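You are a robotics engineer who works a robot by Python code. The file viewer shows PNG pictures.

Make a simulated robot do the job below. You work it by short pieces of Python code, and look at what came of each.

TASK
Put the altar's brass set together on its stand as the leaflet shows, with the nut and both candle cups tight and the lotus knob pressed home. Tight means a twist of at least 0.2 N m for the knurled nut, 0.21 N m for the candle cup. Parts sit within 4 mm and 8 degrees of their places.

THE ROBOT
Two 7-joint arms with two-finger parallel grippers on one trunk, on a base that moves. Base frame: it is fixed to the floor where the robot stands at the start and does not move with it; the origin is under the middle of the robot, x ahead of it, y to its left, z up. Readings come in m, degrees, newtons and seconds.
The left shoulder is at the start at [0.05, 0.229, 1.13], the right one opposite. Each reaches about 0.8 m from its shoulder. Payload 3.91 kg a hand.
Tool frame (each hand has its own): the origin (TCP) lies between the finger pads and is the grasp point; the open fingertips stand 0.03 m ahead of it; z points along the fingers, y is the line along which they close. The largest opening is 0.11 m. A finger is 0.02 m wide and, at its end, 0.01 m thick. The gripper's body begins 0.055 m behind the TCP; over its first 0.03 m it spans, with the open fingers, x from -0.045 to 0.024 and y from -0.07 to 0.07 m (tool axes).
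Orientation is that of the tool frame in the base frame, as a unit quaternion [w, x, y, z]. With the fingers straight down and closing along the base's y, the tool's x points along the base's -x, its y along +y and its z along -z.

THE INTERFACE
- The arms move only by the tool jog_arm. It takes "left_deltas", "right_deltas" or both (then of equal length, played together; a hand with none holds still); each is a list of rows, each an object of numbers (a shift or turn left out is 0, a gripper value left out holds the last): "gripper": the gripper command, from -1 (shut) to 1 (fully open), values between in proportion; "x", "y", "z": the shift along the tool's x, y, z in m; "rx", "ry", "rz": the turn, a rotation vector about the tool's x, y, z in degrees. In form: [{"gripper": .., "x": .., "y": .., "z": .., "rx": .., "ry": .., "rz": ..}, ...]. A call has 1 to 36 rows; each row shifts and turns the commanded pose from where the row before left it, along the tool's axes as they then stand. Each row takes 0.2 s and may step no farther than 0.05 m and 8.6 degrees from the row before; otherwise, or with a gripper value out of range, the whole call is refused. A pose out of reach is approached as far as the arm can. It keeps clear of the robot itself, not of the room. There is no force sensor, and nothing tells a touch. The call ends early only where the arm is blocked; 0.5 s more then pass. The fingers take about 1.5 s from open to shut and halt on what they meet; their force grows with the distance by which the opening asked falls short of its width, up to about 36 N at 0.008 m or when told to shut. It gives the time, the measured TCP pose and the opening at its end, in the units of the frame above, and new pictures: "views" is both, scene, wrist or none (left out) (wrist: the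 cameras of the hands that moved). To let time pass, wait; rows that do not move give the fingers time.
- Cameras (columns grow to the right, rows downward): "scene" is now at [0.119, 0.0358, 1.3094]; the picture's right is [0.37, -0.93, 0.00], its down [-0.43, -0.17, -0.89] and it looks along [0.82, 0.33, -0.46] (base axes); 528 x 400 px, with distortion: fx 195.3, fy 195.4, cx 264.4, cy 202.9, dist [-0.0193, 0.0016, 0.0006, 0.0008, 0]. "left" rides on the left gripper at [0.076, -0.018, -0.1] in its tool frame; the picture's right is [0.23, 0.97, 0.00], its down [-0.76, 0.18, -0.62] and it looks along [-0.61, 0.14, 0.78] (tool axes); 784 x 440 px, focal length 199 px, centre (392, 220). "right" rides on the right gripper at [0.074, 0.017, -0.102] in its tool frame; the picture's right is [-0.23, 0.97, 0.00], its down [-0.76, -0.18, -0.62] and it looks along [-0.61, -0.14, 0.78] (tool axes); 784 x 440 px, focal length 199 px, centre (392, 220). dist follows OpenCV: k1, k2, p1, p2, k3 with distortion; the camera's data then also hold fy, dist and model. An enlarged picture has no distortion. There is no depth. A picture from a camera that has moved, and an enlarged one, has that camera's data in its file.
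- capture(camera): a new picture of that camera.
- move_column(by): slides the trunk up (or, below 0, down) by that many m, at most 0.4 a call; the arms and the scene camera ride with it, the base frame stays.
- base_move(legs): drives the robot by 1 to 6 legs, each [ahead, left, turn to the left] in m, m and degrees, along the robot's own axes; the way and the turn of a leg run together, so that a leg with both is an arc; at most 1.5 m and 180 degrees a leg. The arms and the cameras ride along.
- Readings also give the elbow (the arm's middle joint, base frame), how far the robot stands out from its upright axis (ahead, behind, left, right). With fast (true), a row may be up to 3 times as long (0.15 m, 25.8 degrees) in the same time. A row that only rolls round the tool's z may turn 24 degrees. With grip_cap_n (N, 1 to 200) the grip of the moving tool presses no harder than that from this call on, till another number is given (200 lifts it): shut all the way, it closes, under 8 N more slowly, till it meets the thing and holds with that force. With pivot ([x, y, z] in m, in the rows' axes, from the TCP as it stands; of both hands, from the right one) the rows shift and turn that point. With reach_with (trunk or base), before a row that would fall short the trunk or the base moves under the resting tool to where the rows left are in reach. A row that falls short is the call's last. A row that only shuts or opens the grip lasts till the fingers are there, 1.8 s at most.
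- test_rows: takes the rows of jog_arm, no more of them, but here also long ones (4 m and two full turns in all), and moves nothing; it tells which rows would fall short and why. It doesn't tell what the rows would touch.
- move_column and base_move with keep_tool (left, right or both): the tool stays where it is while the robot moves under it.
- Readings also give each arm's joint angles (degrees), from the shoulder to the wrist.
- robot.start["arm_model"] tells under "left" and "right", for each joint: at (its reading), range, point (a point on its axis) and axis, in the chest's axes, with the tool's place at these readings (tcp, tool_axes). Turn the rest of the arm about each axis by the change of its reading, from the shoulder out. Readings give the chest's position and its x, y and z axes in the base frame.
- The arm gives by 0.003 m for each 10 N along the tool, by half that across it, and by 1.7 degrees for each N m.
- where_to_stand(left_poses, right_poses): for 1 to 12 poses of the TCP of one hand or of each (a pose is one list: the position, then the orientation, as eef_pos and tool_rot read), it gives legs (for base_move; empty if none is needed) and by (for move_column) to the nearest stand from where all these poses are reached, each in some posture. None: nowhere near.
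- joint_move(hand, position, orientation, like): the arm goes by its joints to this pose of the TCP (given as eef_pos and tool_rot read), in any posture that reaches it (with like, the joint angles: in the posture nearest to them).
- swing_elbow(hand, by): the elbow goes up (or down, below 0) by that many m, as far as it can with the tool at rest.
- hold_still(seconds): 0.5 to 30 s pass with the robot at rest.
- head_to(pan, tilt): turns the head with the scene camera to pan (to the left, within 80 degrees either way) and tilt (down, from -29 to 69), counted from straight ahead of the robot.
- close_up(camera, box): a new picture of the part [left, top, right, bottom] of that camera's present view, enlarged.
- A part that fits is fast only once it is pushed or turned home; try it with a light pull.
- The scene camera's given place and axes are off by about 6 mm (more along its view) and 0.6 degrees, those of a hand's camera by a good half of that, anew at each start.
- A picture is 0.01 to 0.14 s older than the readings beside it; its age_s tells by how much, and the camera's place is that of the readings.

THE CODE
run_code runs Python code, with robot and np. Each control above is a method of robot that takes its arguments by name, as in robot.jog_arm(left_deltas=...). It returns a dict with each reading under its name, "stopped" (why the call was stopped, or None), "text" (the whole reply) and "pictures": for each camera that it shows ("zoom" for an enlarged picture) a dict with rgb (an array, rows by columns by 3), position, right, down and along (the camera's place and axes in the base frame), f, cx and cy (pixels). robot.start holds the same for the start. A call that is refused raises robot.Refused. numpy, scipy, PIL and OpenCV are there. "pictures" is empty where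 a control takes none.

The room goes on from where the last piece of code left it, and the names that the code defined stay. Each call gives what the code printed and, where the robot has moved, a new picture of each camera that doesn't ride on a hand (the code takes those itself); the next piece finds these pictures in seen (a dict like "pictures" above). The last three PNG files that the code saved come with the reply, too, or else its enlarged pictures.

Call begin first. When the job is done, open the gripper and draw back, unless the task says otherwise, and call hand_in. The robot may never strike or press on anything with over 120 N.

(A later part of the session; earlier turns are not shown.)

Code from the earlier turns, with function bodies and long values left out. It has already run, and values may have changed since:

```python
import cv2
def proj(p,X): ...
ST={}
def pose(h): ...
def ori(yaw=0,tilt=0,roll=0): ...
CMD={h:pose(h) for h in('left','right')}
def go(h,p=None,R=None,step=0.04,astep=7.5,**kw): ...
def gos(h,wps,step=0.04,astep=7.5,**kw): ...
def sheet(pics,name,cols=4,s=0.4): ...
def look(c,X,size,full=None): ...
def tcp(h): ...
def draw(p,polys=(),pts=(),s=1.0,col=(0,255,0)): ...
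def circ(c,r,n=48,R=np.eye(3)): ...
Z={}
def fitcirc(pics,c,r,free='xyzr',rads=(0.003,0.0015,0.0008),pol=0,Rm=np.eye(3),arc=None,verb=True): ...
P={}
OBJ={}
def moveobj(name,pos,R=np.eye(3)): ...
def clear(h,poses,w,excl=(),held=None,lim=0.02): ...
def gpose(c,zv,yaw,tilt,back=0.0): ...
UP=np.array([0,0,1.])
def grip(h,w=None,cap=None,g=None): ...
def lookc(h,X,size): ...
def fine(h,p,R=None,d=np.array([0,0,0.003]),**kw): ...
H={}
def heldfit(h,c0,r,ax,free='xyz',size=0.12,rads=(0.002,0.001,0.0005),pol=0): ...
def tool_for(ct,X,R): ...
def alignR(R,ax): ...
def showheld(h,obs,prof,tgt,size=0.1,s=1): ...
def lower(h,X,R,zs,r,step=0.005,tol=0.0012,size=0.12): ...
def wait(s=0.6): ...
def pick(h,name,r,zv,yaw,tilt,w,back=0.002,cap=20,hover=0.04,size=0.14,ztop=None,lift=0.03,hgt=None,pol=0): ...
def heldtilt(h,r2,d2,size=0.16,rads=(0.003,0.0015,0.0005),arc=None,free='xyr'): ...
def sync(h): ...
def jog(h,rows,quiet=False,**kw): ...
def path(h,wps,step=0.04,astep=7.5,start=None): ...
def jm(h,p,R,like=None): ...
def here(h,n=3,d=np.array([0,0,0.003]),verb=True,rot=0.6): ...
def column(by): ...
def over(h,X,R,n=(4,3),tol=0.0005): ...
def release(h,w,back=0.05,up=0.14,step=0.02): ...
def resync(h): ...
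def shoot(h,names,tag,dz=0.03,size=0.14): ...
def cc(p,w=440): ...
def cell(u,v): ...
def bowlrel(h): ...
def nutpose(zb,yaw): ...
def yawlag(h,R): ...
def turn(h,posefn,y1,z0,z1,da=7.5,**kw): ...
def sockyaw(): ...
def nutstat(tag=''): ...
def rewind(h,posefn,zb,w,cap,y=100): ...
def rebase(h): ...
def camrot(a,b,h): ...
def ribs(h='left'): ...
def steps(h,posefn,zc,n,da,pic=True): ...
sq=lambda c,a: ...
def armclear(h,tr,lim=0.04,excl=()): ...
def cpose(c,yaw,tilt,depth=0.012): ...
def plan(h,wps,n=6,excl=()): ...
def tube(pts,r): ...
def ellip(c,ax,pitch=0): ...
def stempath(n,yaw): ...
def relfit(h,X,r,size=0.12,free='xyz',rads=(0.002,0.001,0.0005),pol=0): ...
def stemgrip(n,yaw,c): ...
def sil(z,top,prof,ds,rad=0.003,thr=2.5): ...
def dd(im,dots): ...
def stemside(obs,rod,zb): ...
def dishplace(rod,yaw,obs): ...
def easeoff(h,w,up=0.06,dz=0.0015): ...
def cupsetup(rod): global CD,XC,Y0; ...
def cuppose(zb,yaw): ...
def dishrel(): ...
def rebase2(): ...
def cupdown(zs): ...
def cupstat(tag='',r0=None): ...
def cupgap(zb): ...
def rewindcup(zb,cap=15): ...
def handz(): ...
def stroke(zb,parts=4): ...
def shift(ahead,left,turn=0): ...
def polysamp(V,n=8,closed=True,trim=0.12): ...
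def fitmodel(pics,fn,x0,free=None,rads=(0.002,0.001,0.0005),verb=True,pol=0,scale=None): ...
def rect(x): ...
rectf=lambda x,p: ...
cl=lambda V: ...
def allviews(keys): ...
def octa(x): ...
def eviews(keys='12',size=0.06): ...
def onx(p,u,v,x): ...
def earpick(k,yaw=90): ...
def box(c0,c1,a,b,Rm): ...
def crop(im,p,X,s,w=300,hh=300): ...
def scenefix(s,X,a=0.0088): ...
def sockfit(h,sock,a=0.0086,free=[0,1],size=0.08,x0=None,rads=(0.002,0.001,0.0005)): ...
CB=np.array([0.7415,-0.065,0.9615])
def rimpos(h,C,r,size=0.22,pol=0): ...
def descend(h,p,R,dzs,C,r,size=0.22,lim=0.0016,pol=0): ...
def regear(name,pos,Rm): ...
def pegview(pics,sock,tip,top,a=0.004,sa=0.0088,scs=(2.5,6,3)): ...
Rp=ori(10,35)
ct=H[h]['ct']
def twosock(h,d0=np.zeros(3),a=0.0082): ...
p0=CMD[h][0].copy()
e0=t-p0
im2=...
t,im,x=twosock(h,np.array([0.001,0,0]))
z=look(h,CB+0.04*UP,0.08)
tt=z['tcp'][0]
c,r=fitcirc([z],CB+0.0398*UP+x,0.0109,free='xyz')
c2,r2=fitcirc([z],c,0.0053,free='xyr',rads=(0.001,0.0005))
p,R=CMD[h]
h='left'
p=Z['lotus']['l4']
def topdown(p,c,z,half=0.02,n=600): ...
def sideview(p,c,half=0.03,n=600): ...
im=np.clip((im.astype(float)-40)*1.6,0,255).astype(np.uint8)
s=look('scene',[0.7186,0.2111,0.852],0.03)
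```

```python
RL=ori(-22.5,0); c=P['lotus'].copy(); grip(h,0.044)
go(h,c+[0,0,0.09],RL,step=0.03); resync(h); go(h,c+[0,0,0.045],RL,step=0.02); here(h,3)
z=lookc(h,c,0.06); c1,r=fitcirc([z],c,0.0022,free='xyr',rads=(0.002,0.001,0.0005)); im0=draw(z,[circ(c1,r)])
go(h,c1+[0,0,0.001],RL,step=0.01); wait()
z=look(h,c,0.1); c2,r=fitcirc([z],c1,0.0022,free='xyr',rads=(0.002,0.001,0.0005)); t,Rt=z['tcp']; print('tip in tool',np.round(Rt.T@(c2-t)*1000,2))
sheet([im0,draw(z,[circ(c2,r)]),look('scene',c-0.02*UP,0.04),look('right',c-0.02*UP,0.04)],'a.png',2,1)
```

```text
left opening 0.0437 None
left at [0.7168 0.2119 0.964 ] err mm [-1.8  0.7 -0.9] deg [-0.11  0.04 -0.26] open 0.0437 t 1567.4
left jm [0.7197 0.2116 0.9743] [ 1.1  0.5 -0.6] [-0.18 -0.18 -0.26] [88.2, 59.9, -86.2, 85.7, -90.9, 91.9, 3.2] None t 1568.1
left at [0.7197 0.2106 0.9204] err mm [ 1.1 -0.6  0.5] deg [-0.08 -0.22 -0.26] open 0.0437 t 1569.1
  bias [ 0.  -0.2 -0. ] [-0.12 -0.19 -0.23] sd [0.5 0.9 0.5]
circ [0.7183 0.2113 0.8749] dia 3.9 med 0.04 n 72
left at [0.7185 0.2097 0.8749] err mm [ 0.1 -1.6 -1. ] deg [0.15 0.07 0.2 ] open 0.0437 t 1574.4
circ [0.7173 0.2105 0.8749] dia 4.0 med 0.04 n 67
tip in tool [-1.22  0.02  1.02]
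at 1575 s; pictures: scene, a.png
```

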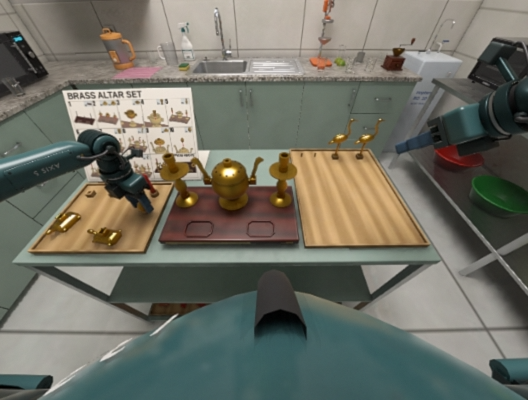

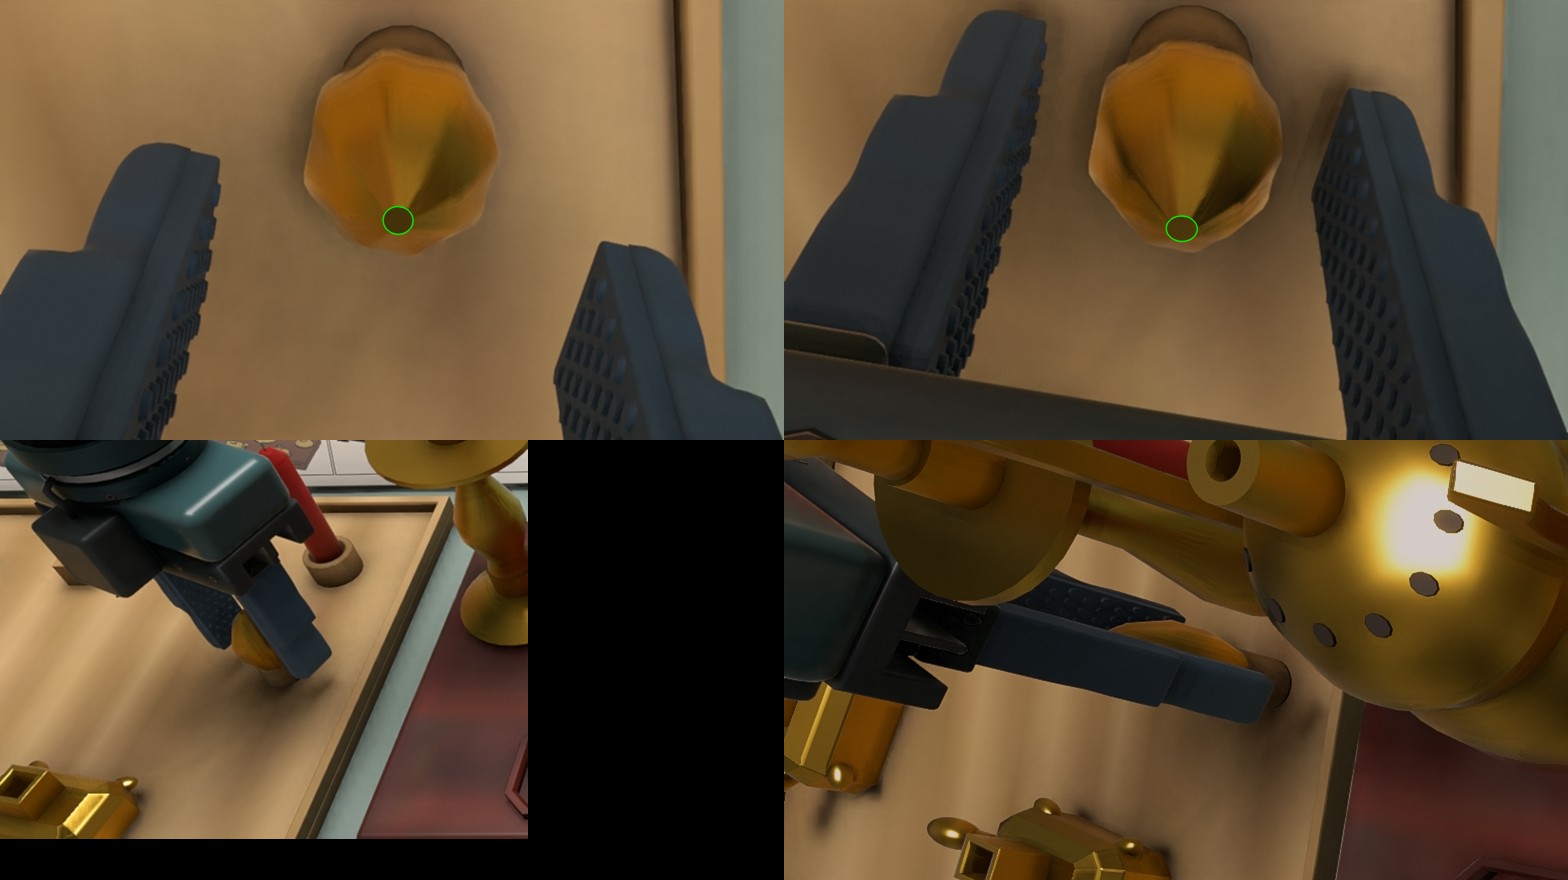

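```python
grip(h,g=-1,cap=30); wait()
def tipfit(c0):
    t,Rt=tcp(h); z=look(h,t+Rt@c0+Rt@np.array([0,0,0.015]),0.1); t,Rt=z['tcp']; c,r=fitcirc([z],t+Rt@c0,0.002,free='xy',rads=(0.002,0.001,0.0005),verb=False); ct=Rt.T@(c-t); print('tip in tool',np.round(ct*1000,2)); return ct,draw(z,[circ(c,r)])
ct1,im1=tipfit(np.array([-0.0012,0,0.001]))
p,R=CMD[h]; go(h,p+0.016*UP,step=0.004); go(h,p+0.06*UP,step=0.01); wait()
ct2,im2=tipfit(ct1); t,Rt=tcp(h)
sheet([im1,im2,look('scene',t-0.03*UP,0.04),look('right',t-0.03*UP,0.04)],'a.png',2,1)
```

```text
left opening 0.0258 None
tip in tool [-1.17 -0.14  1.  ]
left at [0.7183 0.211  0.8912] err mm [ 0.  -0.4 -0.7] deg [0.15 0.07 0.2 ] open 0.0257 t 1577.8
left at [0.7172 0.2113 0.9362] err mm [-1.1 -0.   0.3] deg [0.15 0.07 0.2 ] open 0.0257 t 1579.3
tip in tool [-1.17 -0.14  1.  ]
at 1580 s; pictures: scene, a.png
```

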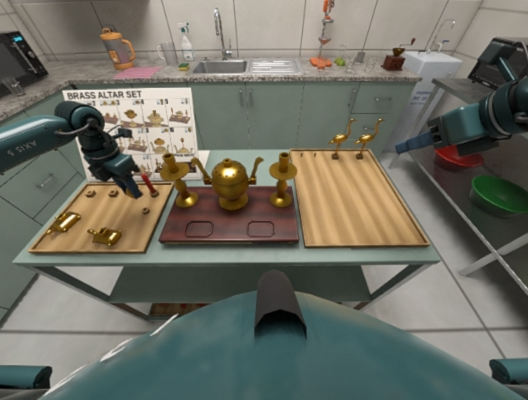

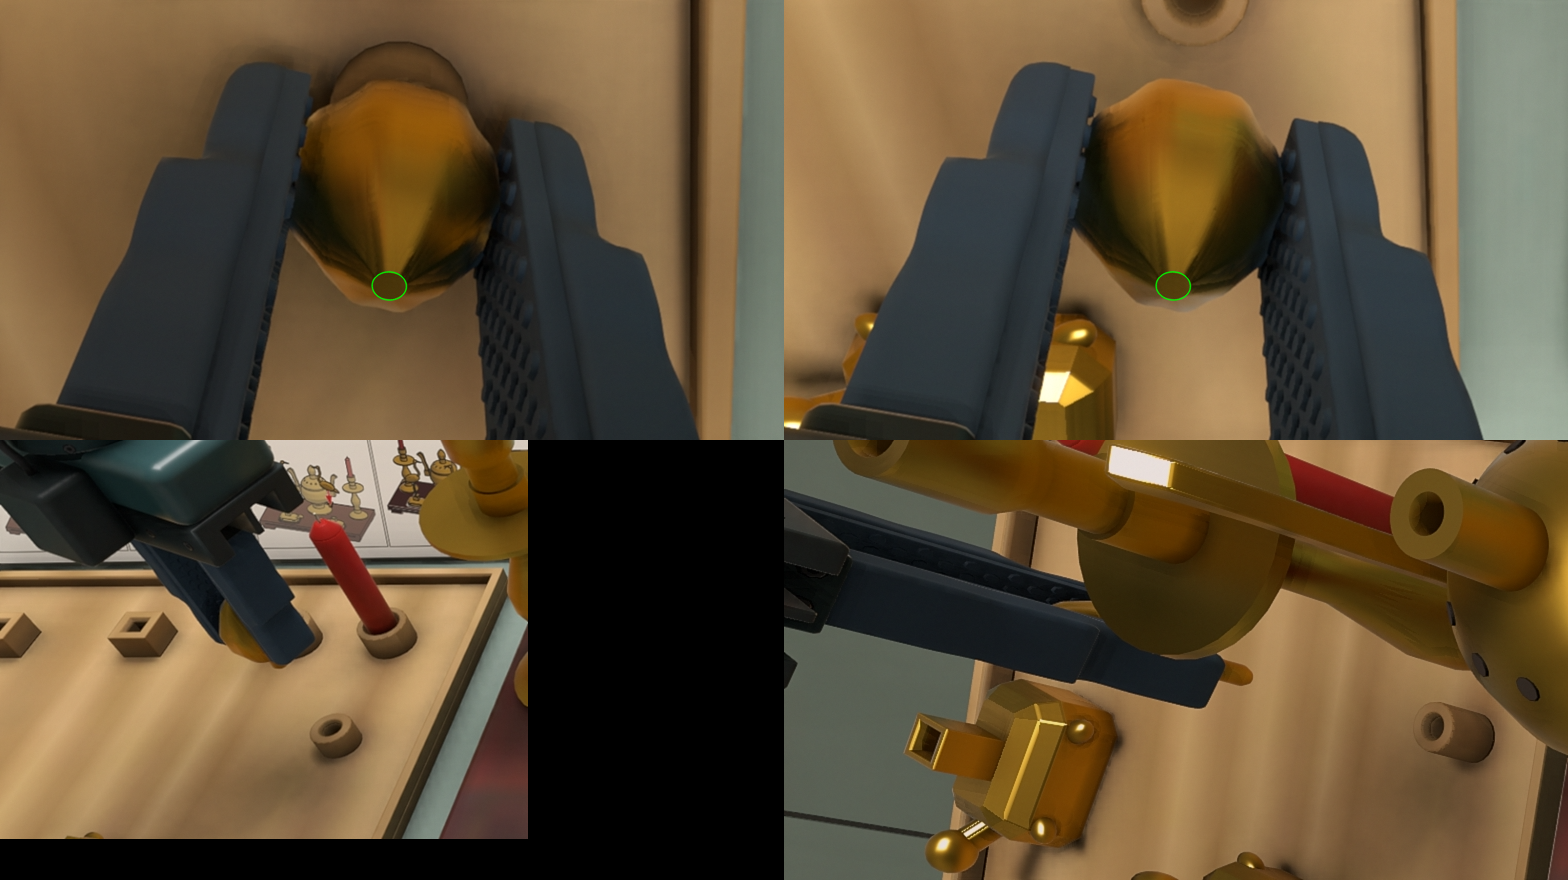

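```python
R0=ori(0,0); LT=np.array([-0.0012,-0.0001,0.001])
gos(h,[([0.70,0.21,1.0],RL),([0.69,0.18,1.10],RL),([0.72,0.0,1.11],R0),([0.7425,-0.0652,1.09],R0)],step=0.03); resync(h)
go(h,[0.7425,-0.0652,1.065],R0,step=0.01); here(h,3)
print(plan('right',[(np.array([0.64,-0.36,1.0]),ori(75,85))],n=4)[0][1])
t,Rt=tcp(h); pr=[circ(t+Rt@LT+[0,0,-d],r) for r,d in ((0.002,0),(0.0135,0.021),(0.004,0.037),(0.004,0.048))]+[(circ(P['boss'],0.0109),(255,0,255)),(circ(P['boss'],0.0053),(255,0,255))]
ims=[draw(look(c,P['boss']+0.02*UP,sz),pr,s=sc) for c,sz,sc in (('left',0.08,1),('scene',0.03,1.4),('right',0.03,1))]
sheet(ims,'a.png',2,1.2)
```

```text
left at [ 0.7423 -0.0656  1.0891] err mm [-0.2 -0.4 -0.9] deg [0.03 0.23 0.11] open 0.0257 t 1583.7
left jm [ 0.7432 -0.0655  1.1005] [ 0.7 -0.3  0.5] [ 0.  0. -0.] [102.7, 21.3, -85.3, 73.7, -80.9, 102.2, 53.9] None t 1584.4
left at [ 0.7414 -0.0652  1.0659] err mm [-1.1  0.   0.9] deg [-0. -0. -0.] open 0.0257 t 1585.7
  bias [ 0.3 -0.3  0.1] [-0.04  0.13 -0.05] sd [0.6 0.2 0.1]
margin 35 [  6.  40.   1. 109. 117. -67. 115.] -> [  6.  39.   1. 109. 117. -67. 116.] elbow z 0.92 {}
margin 35 [  38.   74.  -57.  109.  -12.   42. -103.] -> [  38.   74.  -56.  109.  -12.   42. -102.] elbow z 1.09 {}
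margin 35 [  57.   76.  -79.  109.   -2.   42. -111.] -> [  55.   76.  -77.  109.   -3.   42. -110.] elbow z 1.11 {}
[  5.6827  39.5729   1.0792 109.3795 117.2148 -66.91   115.4138]
at 1589 s; pictures: scene, a.png
```

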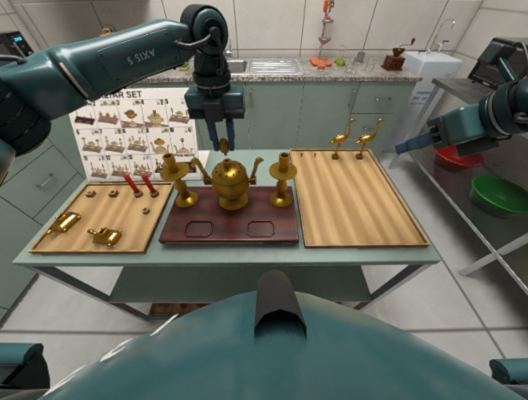

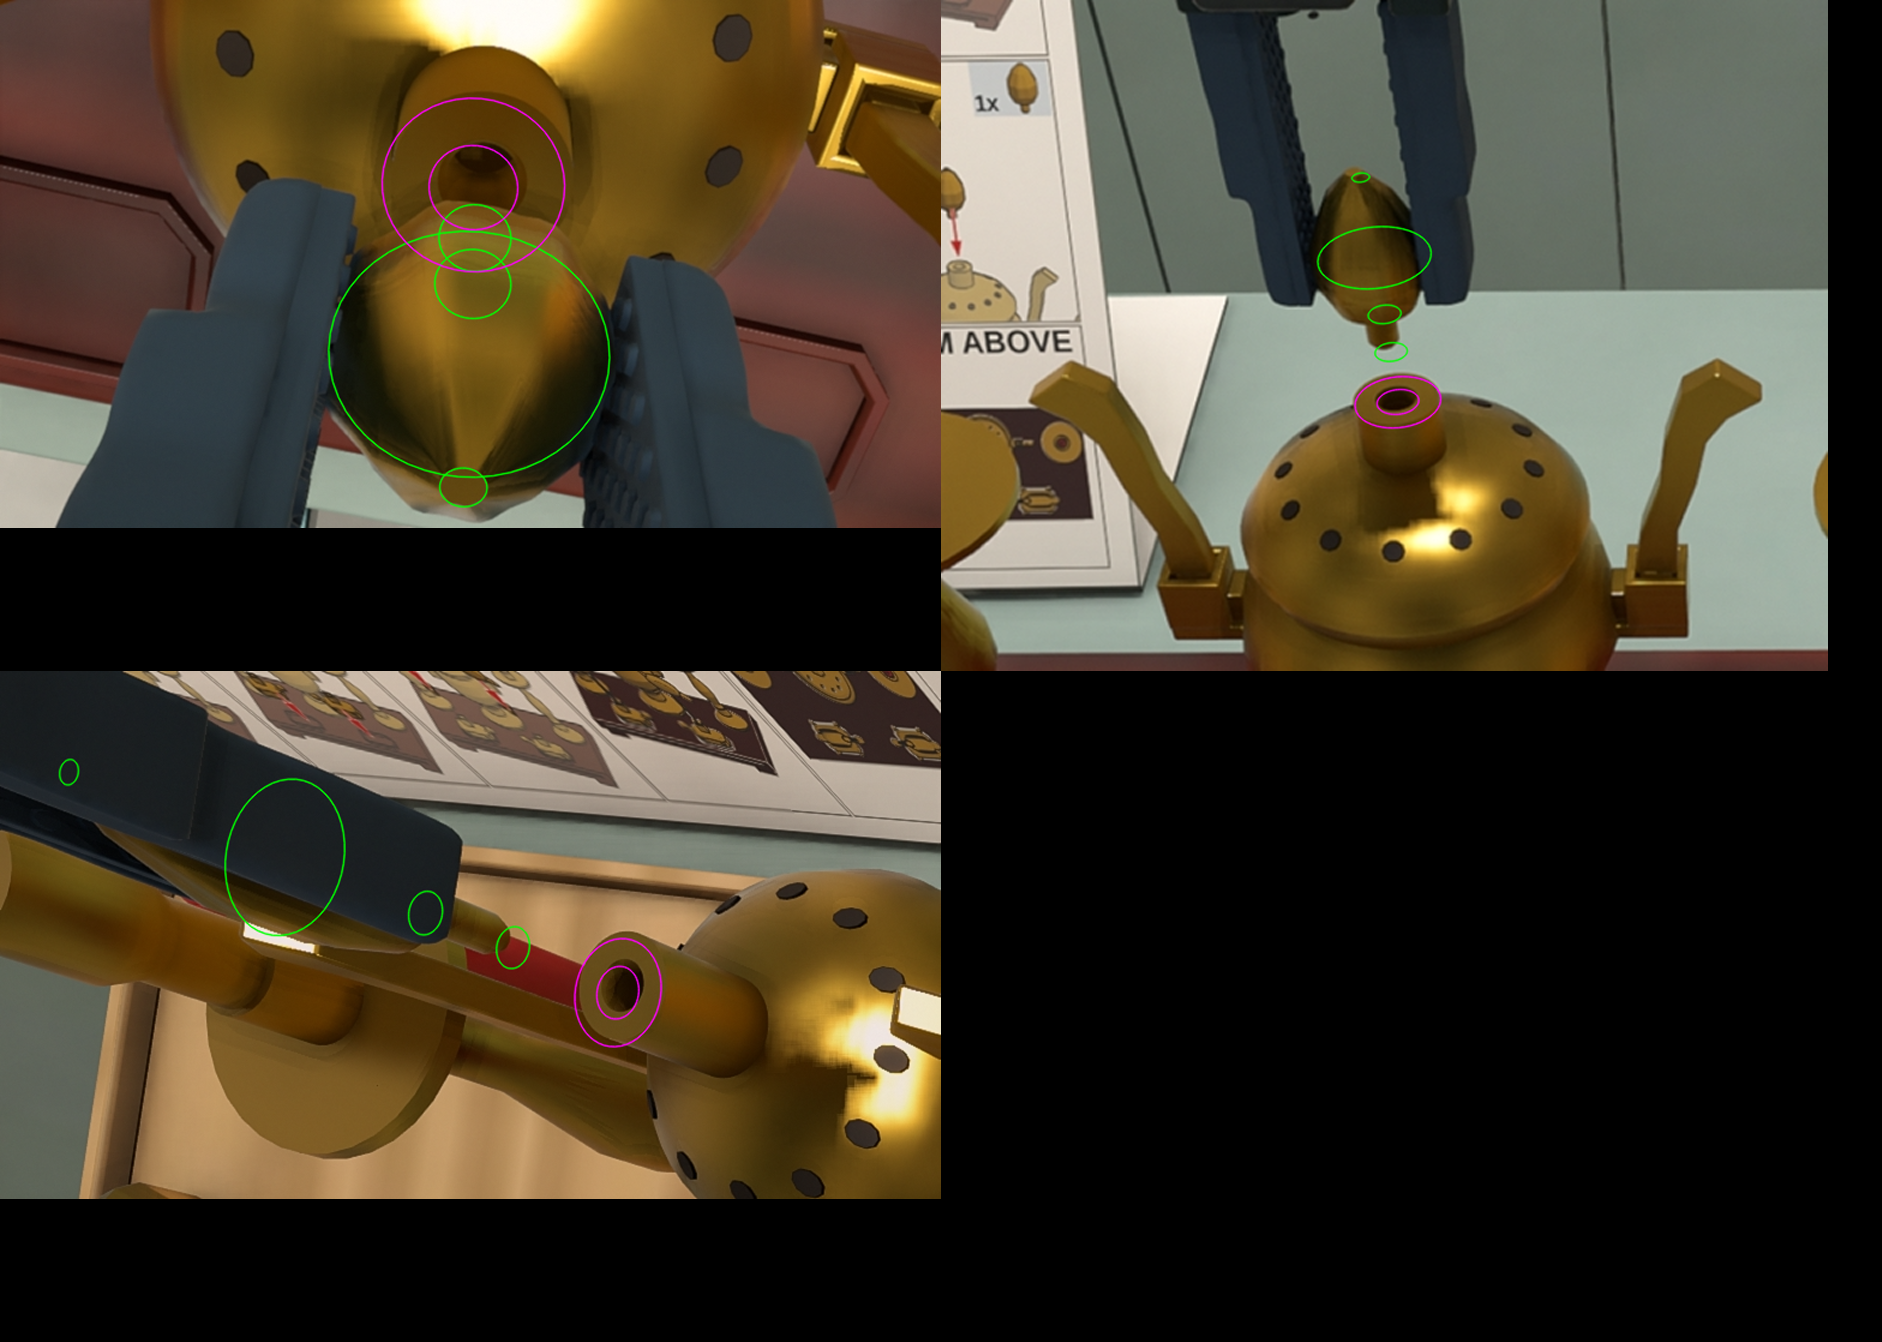

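```python
go('right',[0.64,-0.54,1.2],ori(30,50),step=0.04)
jm('right',[0.64,-0.54,1.2],ori(65,80),[57,76,-79,109,-2,42,-111])
gos('right',[([0.64,-0.42,1.03],ori(75,88)),([0.655,-0.33,0.985],ori(75,90))],step=0.03); wait()
def bossrel():
    z=look('left',P['boss'],0.1); t,R=z['tcp']; c,r=fitcirc([z],P['boss']+BO,0.0109,free='xy',arc=(-0.35,1.1),verb=False,rads=(0.0015,0.0008,0.0005)); return t-(c-P['boss']),draw(z,[circ(c,r)])
BO=np.array([0,-0.001,0])
t,im=bossrel(); print((t+R0@LT-P['boss'])*1000,(t-CMD[h][0])*1000)
pL=CMD[h][0]-(t+R0@LT-P['boss'])*[1,1,0]; pL[2]=1.0013+0.047
go(h,pL+0.003*UP,R0,step=0.005); wait()
t,im=bossrel(); print((t+R0@LT-P['boss'])*1000,(t-CMD[h][0])*1000)
sheet([im,look('scene',P['boss']+0.015*UP,0.03),look('right',P['boss']+0.015*UP,0.03)],'a.png',2,1.2); print(ST['right_joint angles'],ST['right_elbow'])
```

```text
right at [ 0.6416 -0.5394  1.2012] err mm [1.6 0.6 1.2] deg [ 0.01 -0.    0.  ] open 0.0395 t 1591.1
right jm [ 0.6399 -0.5403  1.1999] [-0.1 -0.3 -0.1] [ 0.18 -0.02  0.2 ] [13.5, 108.6, -17.6, 95.3, 9.1, 65.2, -90.8] None t 1594.3
right at [ 0.6541 -0.3287  0.9842] err mm [-0.9  1.3 -0.8] deg [ 0.05 -0.25 -0.08] open 0.0395 t 1597.1
[-0.3714  0.52   62.7227] [-0.6828  0.7644 -0.0432]
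left at [ 0.746  -0.0649  1.0514] err mm [2.8 1.2 0.1] deg [ 0.02  0.11 -0.  ] open 0.0257 t 1598.6
[ 2.5473  1.4273 49.4981] [1.8645 2.1916 0.4981]
[18.2, 57.2, -31.3, 105.6, -32.0, 45.3, -90.5] [0.5084, -0.5183, 0.9944]
at 1599 s; pictures: scene, a.png
```

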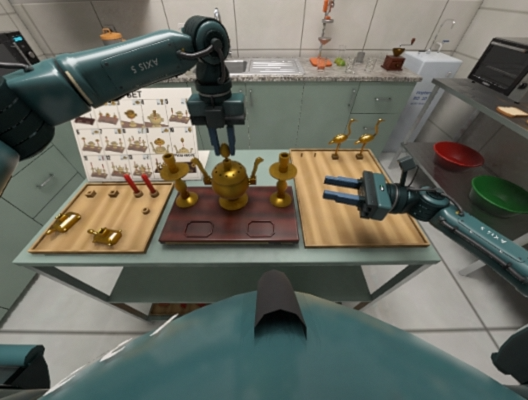

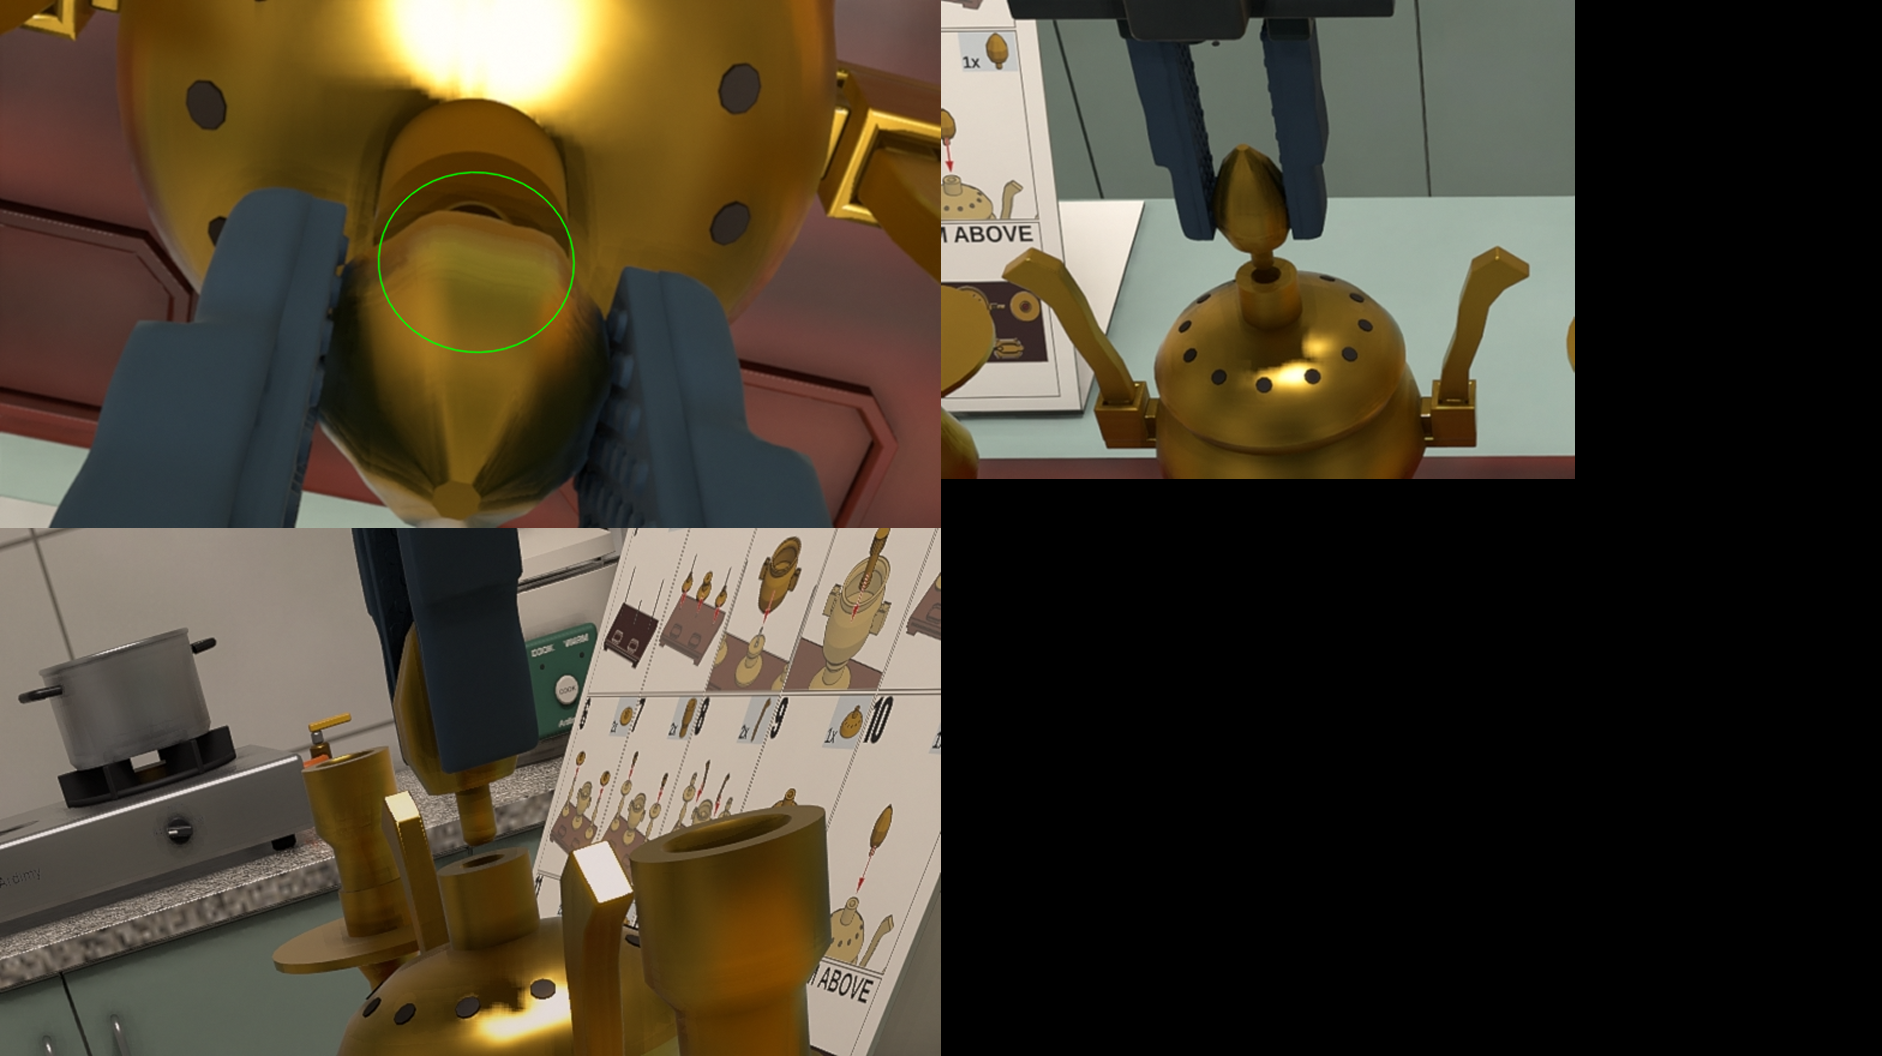

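```python
def sv(cam,c,half=0.02,size=0.03,n=600,ticks=True):
    p=look(cam,c,size); im=sideview(p,np.array(c,float),half,n); im=np.clip(im.astype(float)*1.5,0,255).astype(np.uint8)
    if ticks:
        for k in np.arange(-half,half+1e-6,0.005):
            u=int(round(n/2+k/half*n/2)); cv2.line(im,(u,0),(u,10),(0,255,0),1); cv2.line(im,(0,u),(10,u),(0,255,0),1)
        for v in range(0,n,12): cv2.line(im,(n//2,v),(n//2,v+3),(0,255,0),1)
    d=c-p['position']; print(cam,'right dir',np.round(np.cross(d,UP)/np.linalg.norm(d[:2]),2),'elev',round(np.degrees(np.arctan2(-d[2],np.linalg.norm(d[:2]))),1),'px/mm',n/2/half/1000)
    return im
c=P['boss']+0.005*UP
sheet([sv('scene',c),sv('right',c)],'a.png',2,1.4)
```

```text
scene right dir [ 0.22 -0.98  0.  ] elev 35.1 px/mm 15.0
right right dir [ 0.97 -0.25  0.  ] elev 7.6 px/mm 15.0
at 1599 s; pictures: a.png
```

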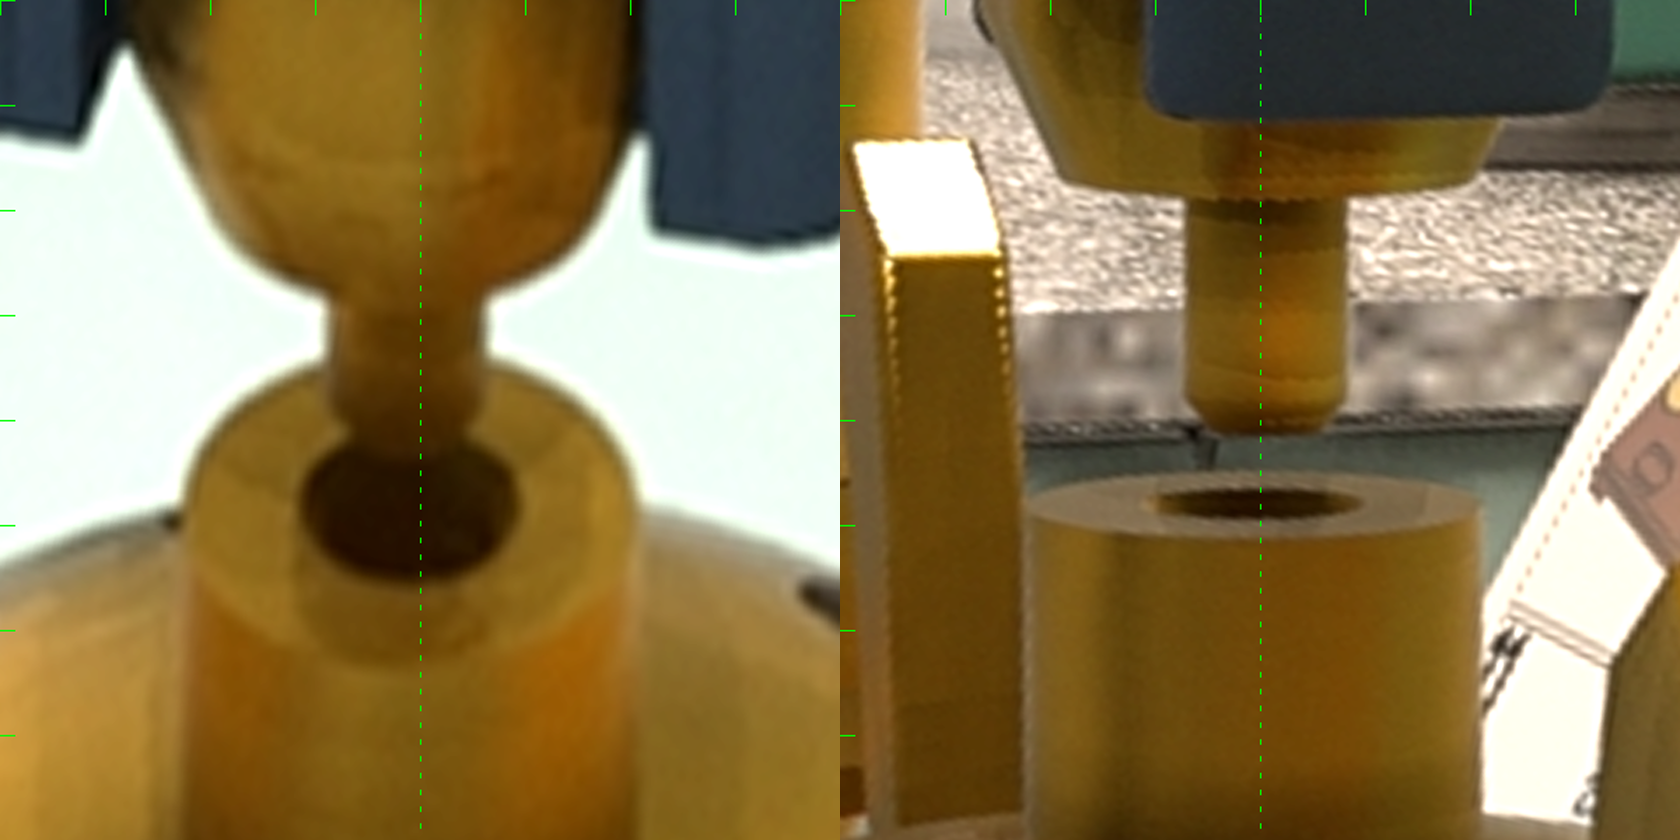

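```python
p0=CMD[h][0]+[-0.0006,0,0]; ims=[]
for dz in (-0.005,-0.009,-0.012,-0.0145,-0.0165):
    go(h,p0+dz*UP,R0,step=0.003,quiet=True); wait(); print(dz,np.round((tcp(h)[0]-p0-dz*UP)*1000,1)); ims.append(sv('right',c,n=400))
sheet(ims,'a.png',3,1.4)
```

```text
-0.005 [1.2 1.3 0.2]
right right dir [ 0.97 -0.25  0.  ] elev 7.6 px/mm 10.0
-0.009 [0.6 0.5 0. ]
right right dir [ 0.97 -0.25  0.  ] elev 7.6 px/mm 10.0
-0.012 [ 0.2 -0.   0.2]
right right dir [ 0.97 -0.25  0.  ] elev 7.6 px/mm 10.0
-0.0145 [1.  0.5 1.2]
right right dir [ 0.97 -0.25  0.  ] elev 7.6 px/mm 10.0
-0.0165 [1.3 0.4 1.2]
right right dir [ 0.97 -0.25  0.  ] elev 7.6 px/mm 10.0
at 1605 s; pictures: scene, a.png
```

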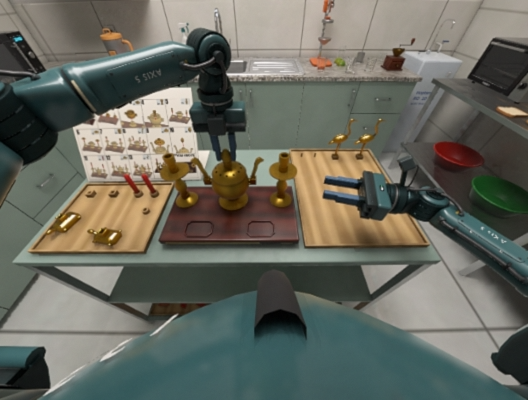

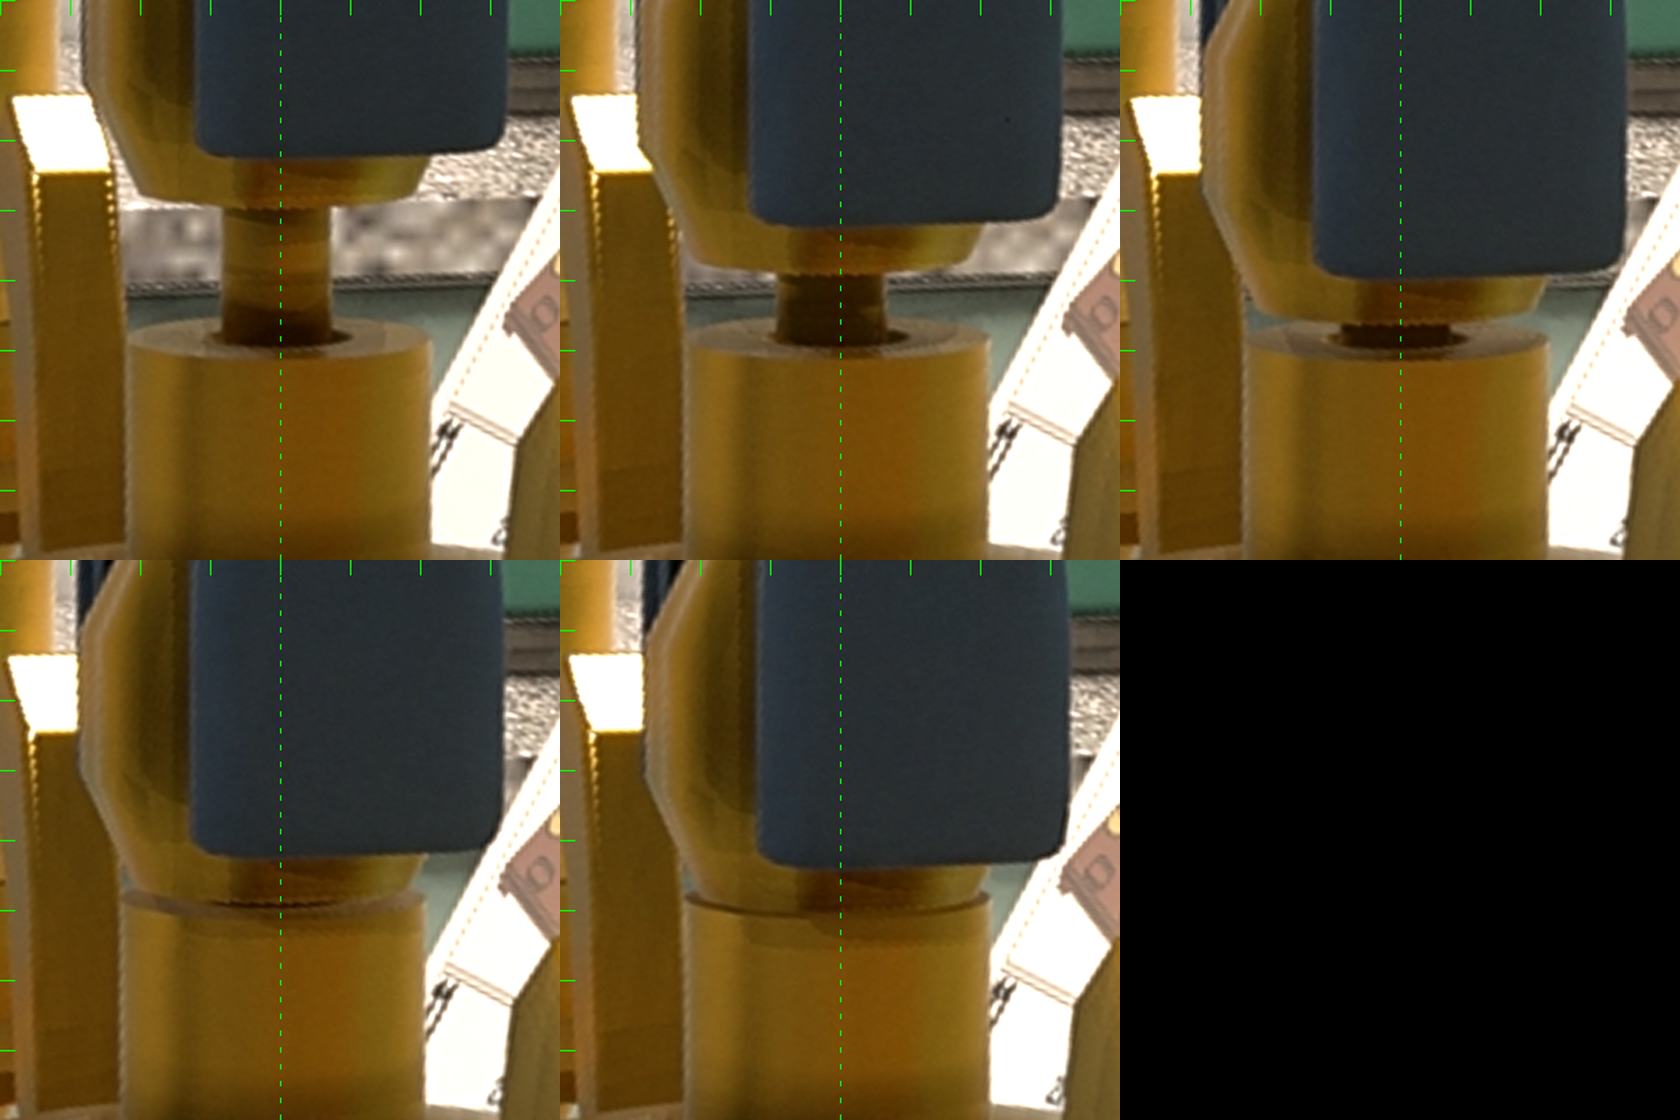

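```python
ims=[]
for dz in (-0.0185,-0.0205,-0.0225,-0.0245):
    go(h,p0+dz*UP,R0,step=0.003,quiet=True); wait(); print(dz,np.round((tcp(h)[0]-p0-dz*UP)*1000,1),ST['left_opening']); tipfit(LT); ims.append(sv('right',c,n=400))
go(h,p0-0.0165*UP,R0,step=0.003,quiet=True); wait(); ims.append(sv('right',c,n=400)); tipfit(LT)
sheet(ims,'a.png',3,1.4)
```

```text
-0.0185 [1.2 0.5 3.2] 0.0257
tip in tool [-1.14 -0.09  1.  ]
right right dir [ 0.97 -0.25  0.  ] elev 7.6 px/mm 10.0
-0.0205 [1.2 0.1 5.1] 0.0257
tip in tool [-1.11 -0.08  1.  ]
right right dir [ 0.97 -0.25  0.  ] elev 7.7 px/mm 10.0
-0.0225 [1.2 0.2 7.1] 0.0257
tip in tool [-1.09 -0.07  1.  ]
right right dir [ 0.97 -0.25  0.  ] elev 7.7 px/mm 10.0
-0.0245 [0.6 0.5 8.7] 0.0257
tip in tool [-1.05 -0.04  1.  ]
right right dir [ 0.97 -0.25  0.  ] elev 7.7 px/mm 10.0
right right dir [ 0.97 -0.25  0.  ] elev 7.7 px/mm 10.0
tip in tool [-1.05 -0.02  1.  ]
at 1611 s; pictures: scene, a.png
```

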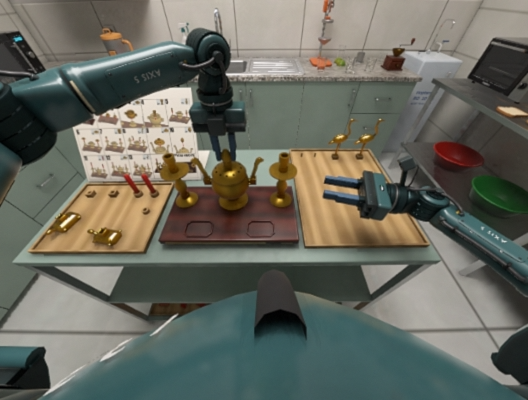

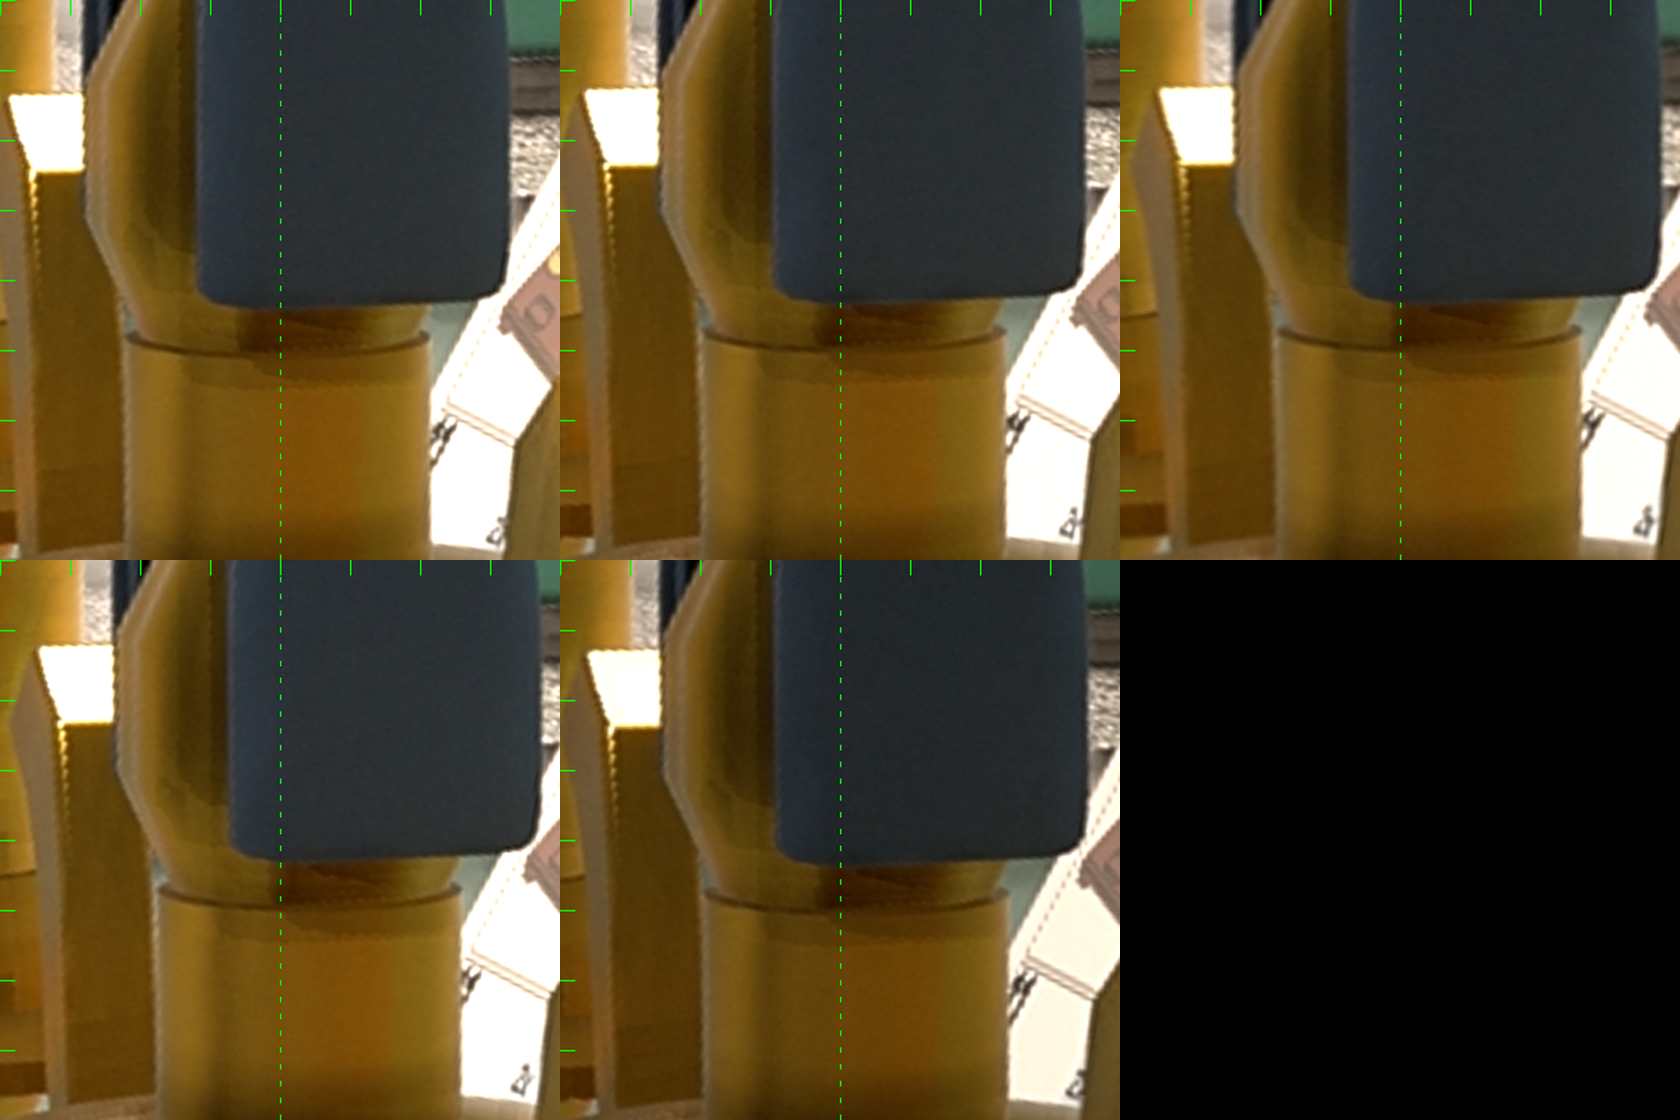

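```python
c2=np.array([*P['boss'][:2],0.985])
ims=[sv('right',c2,half=0.05,size=0.06)]
go(h,p0-0.0115*UP,R0,step=0.002,quiet=True); wait(); print(np.round((tcp(h)[0]-p0+0.0115*UP)*1000,1)); ims.append(sv('right',c2,half=0.05,size=0.06))
go(h,p0-0.017*UP,R0,step=0.002,quiet=True); wait(); ims.append(sv('right',c2,half=0.05,size=0.06))
sheet(ims,'a.png',3,1.05)
```

```text
right right dir [ 0.97 -0.25  0.  ] elev 10.8 px/mm 6.0
[ 1.2  1.5 -0.9]
right right dir [ 0.97 -0.25  0.  ] elev 10.6 px/mm 6.0
right right dir [ 0.97 -0.25  0.  ] elev 10.6 px/mm 6.0
at 1614 s; pictures: scene, a.png
```

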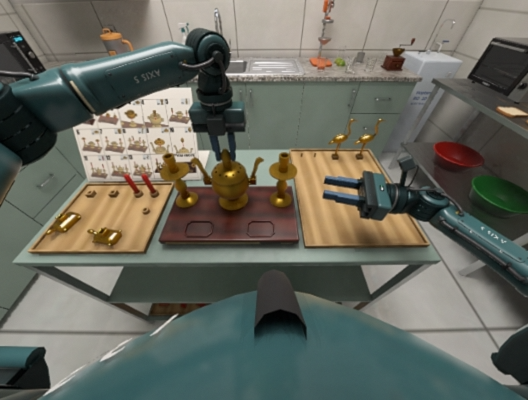

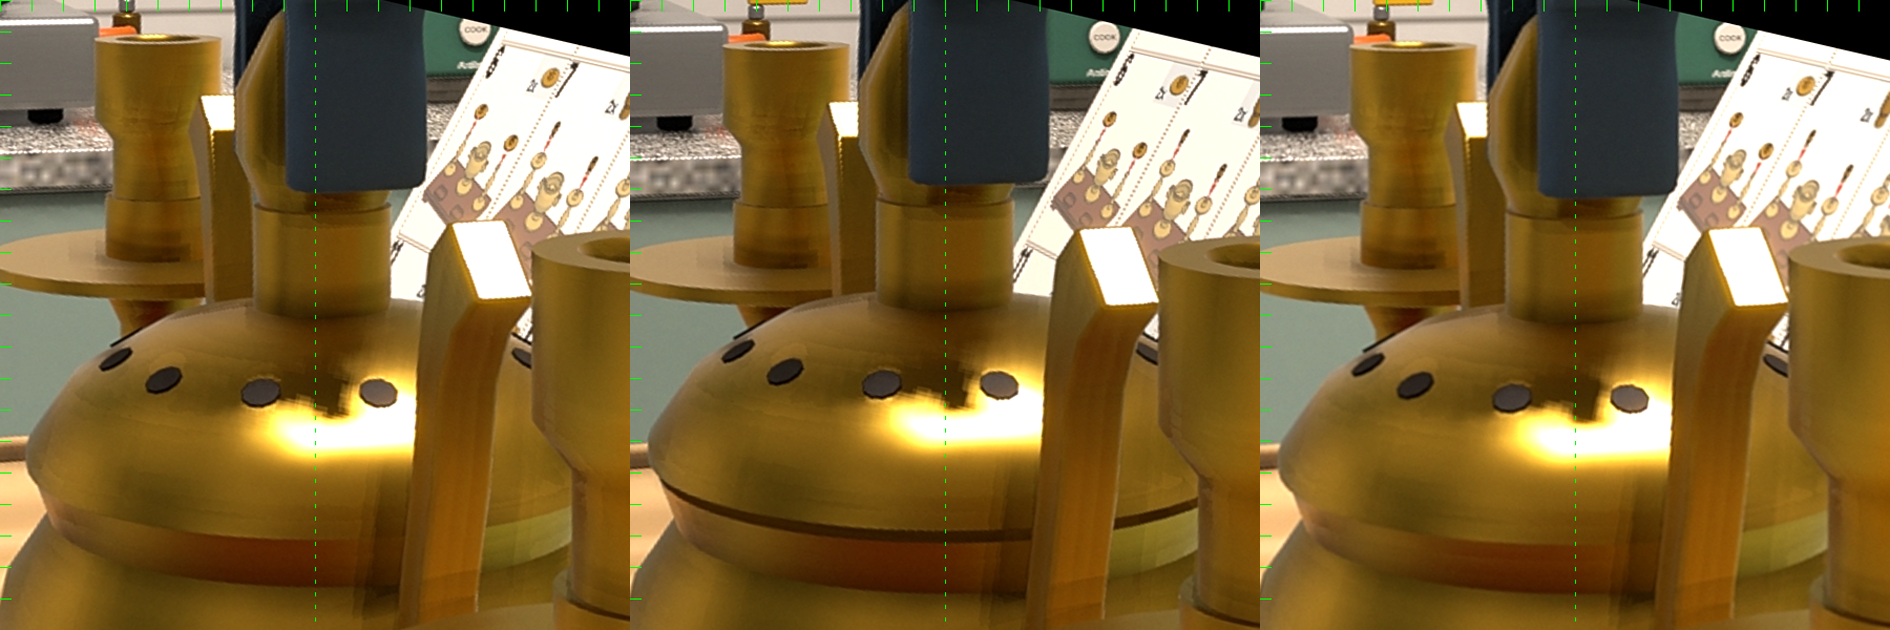

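```python
easeoff(h,0.044,up=0.09,dz=0.0015)
moveobj('lotus',[0.7413,-0.0652,OBJ['lotus']['pos'][2]+(1.0013+0.035-0.875)])
im0=sv('right',c2+0.01*UP,half=0.05,size=0.06)
column(0.05)
gos(h,[([0.72,0.1,1.15],R0),([0.74,0.24,1.10],R0)],step=0.04)
for yaw in (0,45,90,-90,-45):
    for k in ('cand1','cand2'):
        pg=np.array([*P[k][:2],0.915]); print(yaw,k,clear('left',[(pg+j*0.01*UP,ori(yaw,0)) for j in range(4)],0.034,excl=(k,'table')))
for k,rod in (('cand2','rodR'),('cand1','rodL')):
    pg=np.array([*P[k][:2],0.915]); pp=np.array([*P[rod][:2],1.093])
    r=plan('left',[(pg,R0),(pg+0.1*UP,R0),(np.array([0.72,0.18,1.16]),R0),(pp+0.06*UP,R0),(pp,R0)],n=3)
z1=look(h,[0.7933,0.238,0.87],0.1); s=look('scene',[0.7933,0.238,0.87],0.04)
sheet([im0,z1,s],'a.png',3,0.9)
```

```text
left opening 0.0434 None
left at [ 0.7405 -0.0667  1.1252] err mm [-2.1 -0.6  0.9] deg [-0.02 -0.11 -0.12] open 0.0434 t 1617.3
right right dir [ 0.97 -0.25  0.  ] elev 9.2 px/mm 6.0
chest [ 0.2163 -0.1617  1.2077] None
left at [0.7399 0.2407 1.0998] err mm [-0.1  0.7 -0.2] deg [-0.13 -0.1  -0.  ] open 0.0434 t 1622.1
0 cand1 {'fing-cand2': np.float64(14.3)}
0 cand2 {'fing-cand1': np.float64(14.3)}
45 cand1 {}
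45 cand2 {}
90 cand1 {}
90 cand2 {}
-90 cand1 {}
-90 cand2 {}
-45 cand1 {}
-45 cand2 {}
margin 11 [ 78.  43. -88.  57. -94.  80.  14.] -> [ 105.   -2. -101.   57.  -71.   89.   58.] elbow z 1.16 {}
margin 6 [  77.   43.  -86.   57.   85.  -81. -166.] -> [ 101.   -2.  -94.   57.  101.  -93. -121.] elbow z 1.16 {}
margin -286 [  60.   -6.   49.   57.  -44. -100.  145.] -> [  64.  -23.   13.   69.  -47. -115.  172.] elbow z 1.08 {}
margin 11 [ 79.  44. -90.  48. -91.  79.   4.] -> [ 105.   42. -100.   84.  -79.   92.   40.] elbow z 1.16 {}
margin -98 [  60.    5.   43.   48.  -35. -100.  145.] -> [  72.  -23.   47.   85.  -70. -115.  137.] elbow z 1.08 {}
margin -100 [ 73.  -3.  77.  48. -70. -88. 136.] -> [  72.  -23.   47.   85.  -70. -115.  137.] elbow z 1.13 {}
at 1622 s; pictures: scene
```

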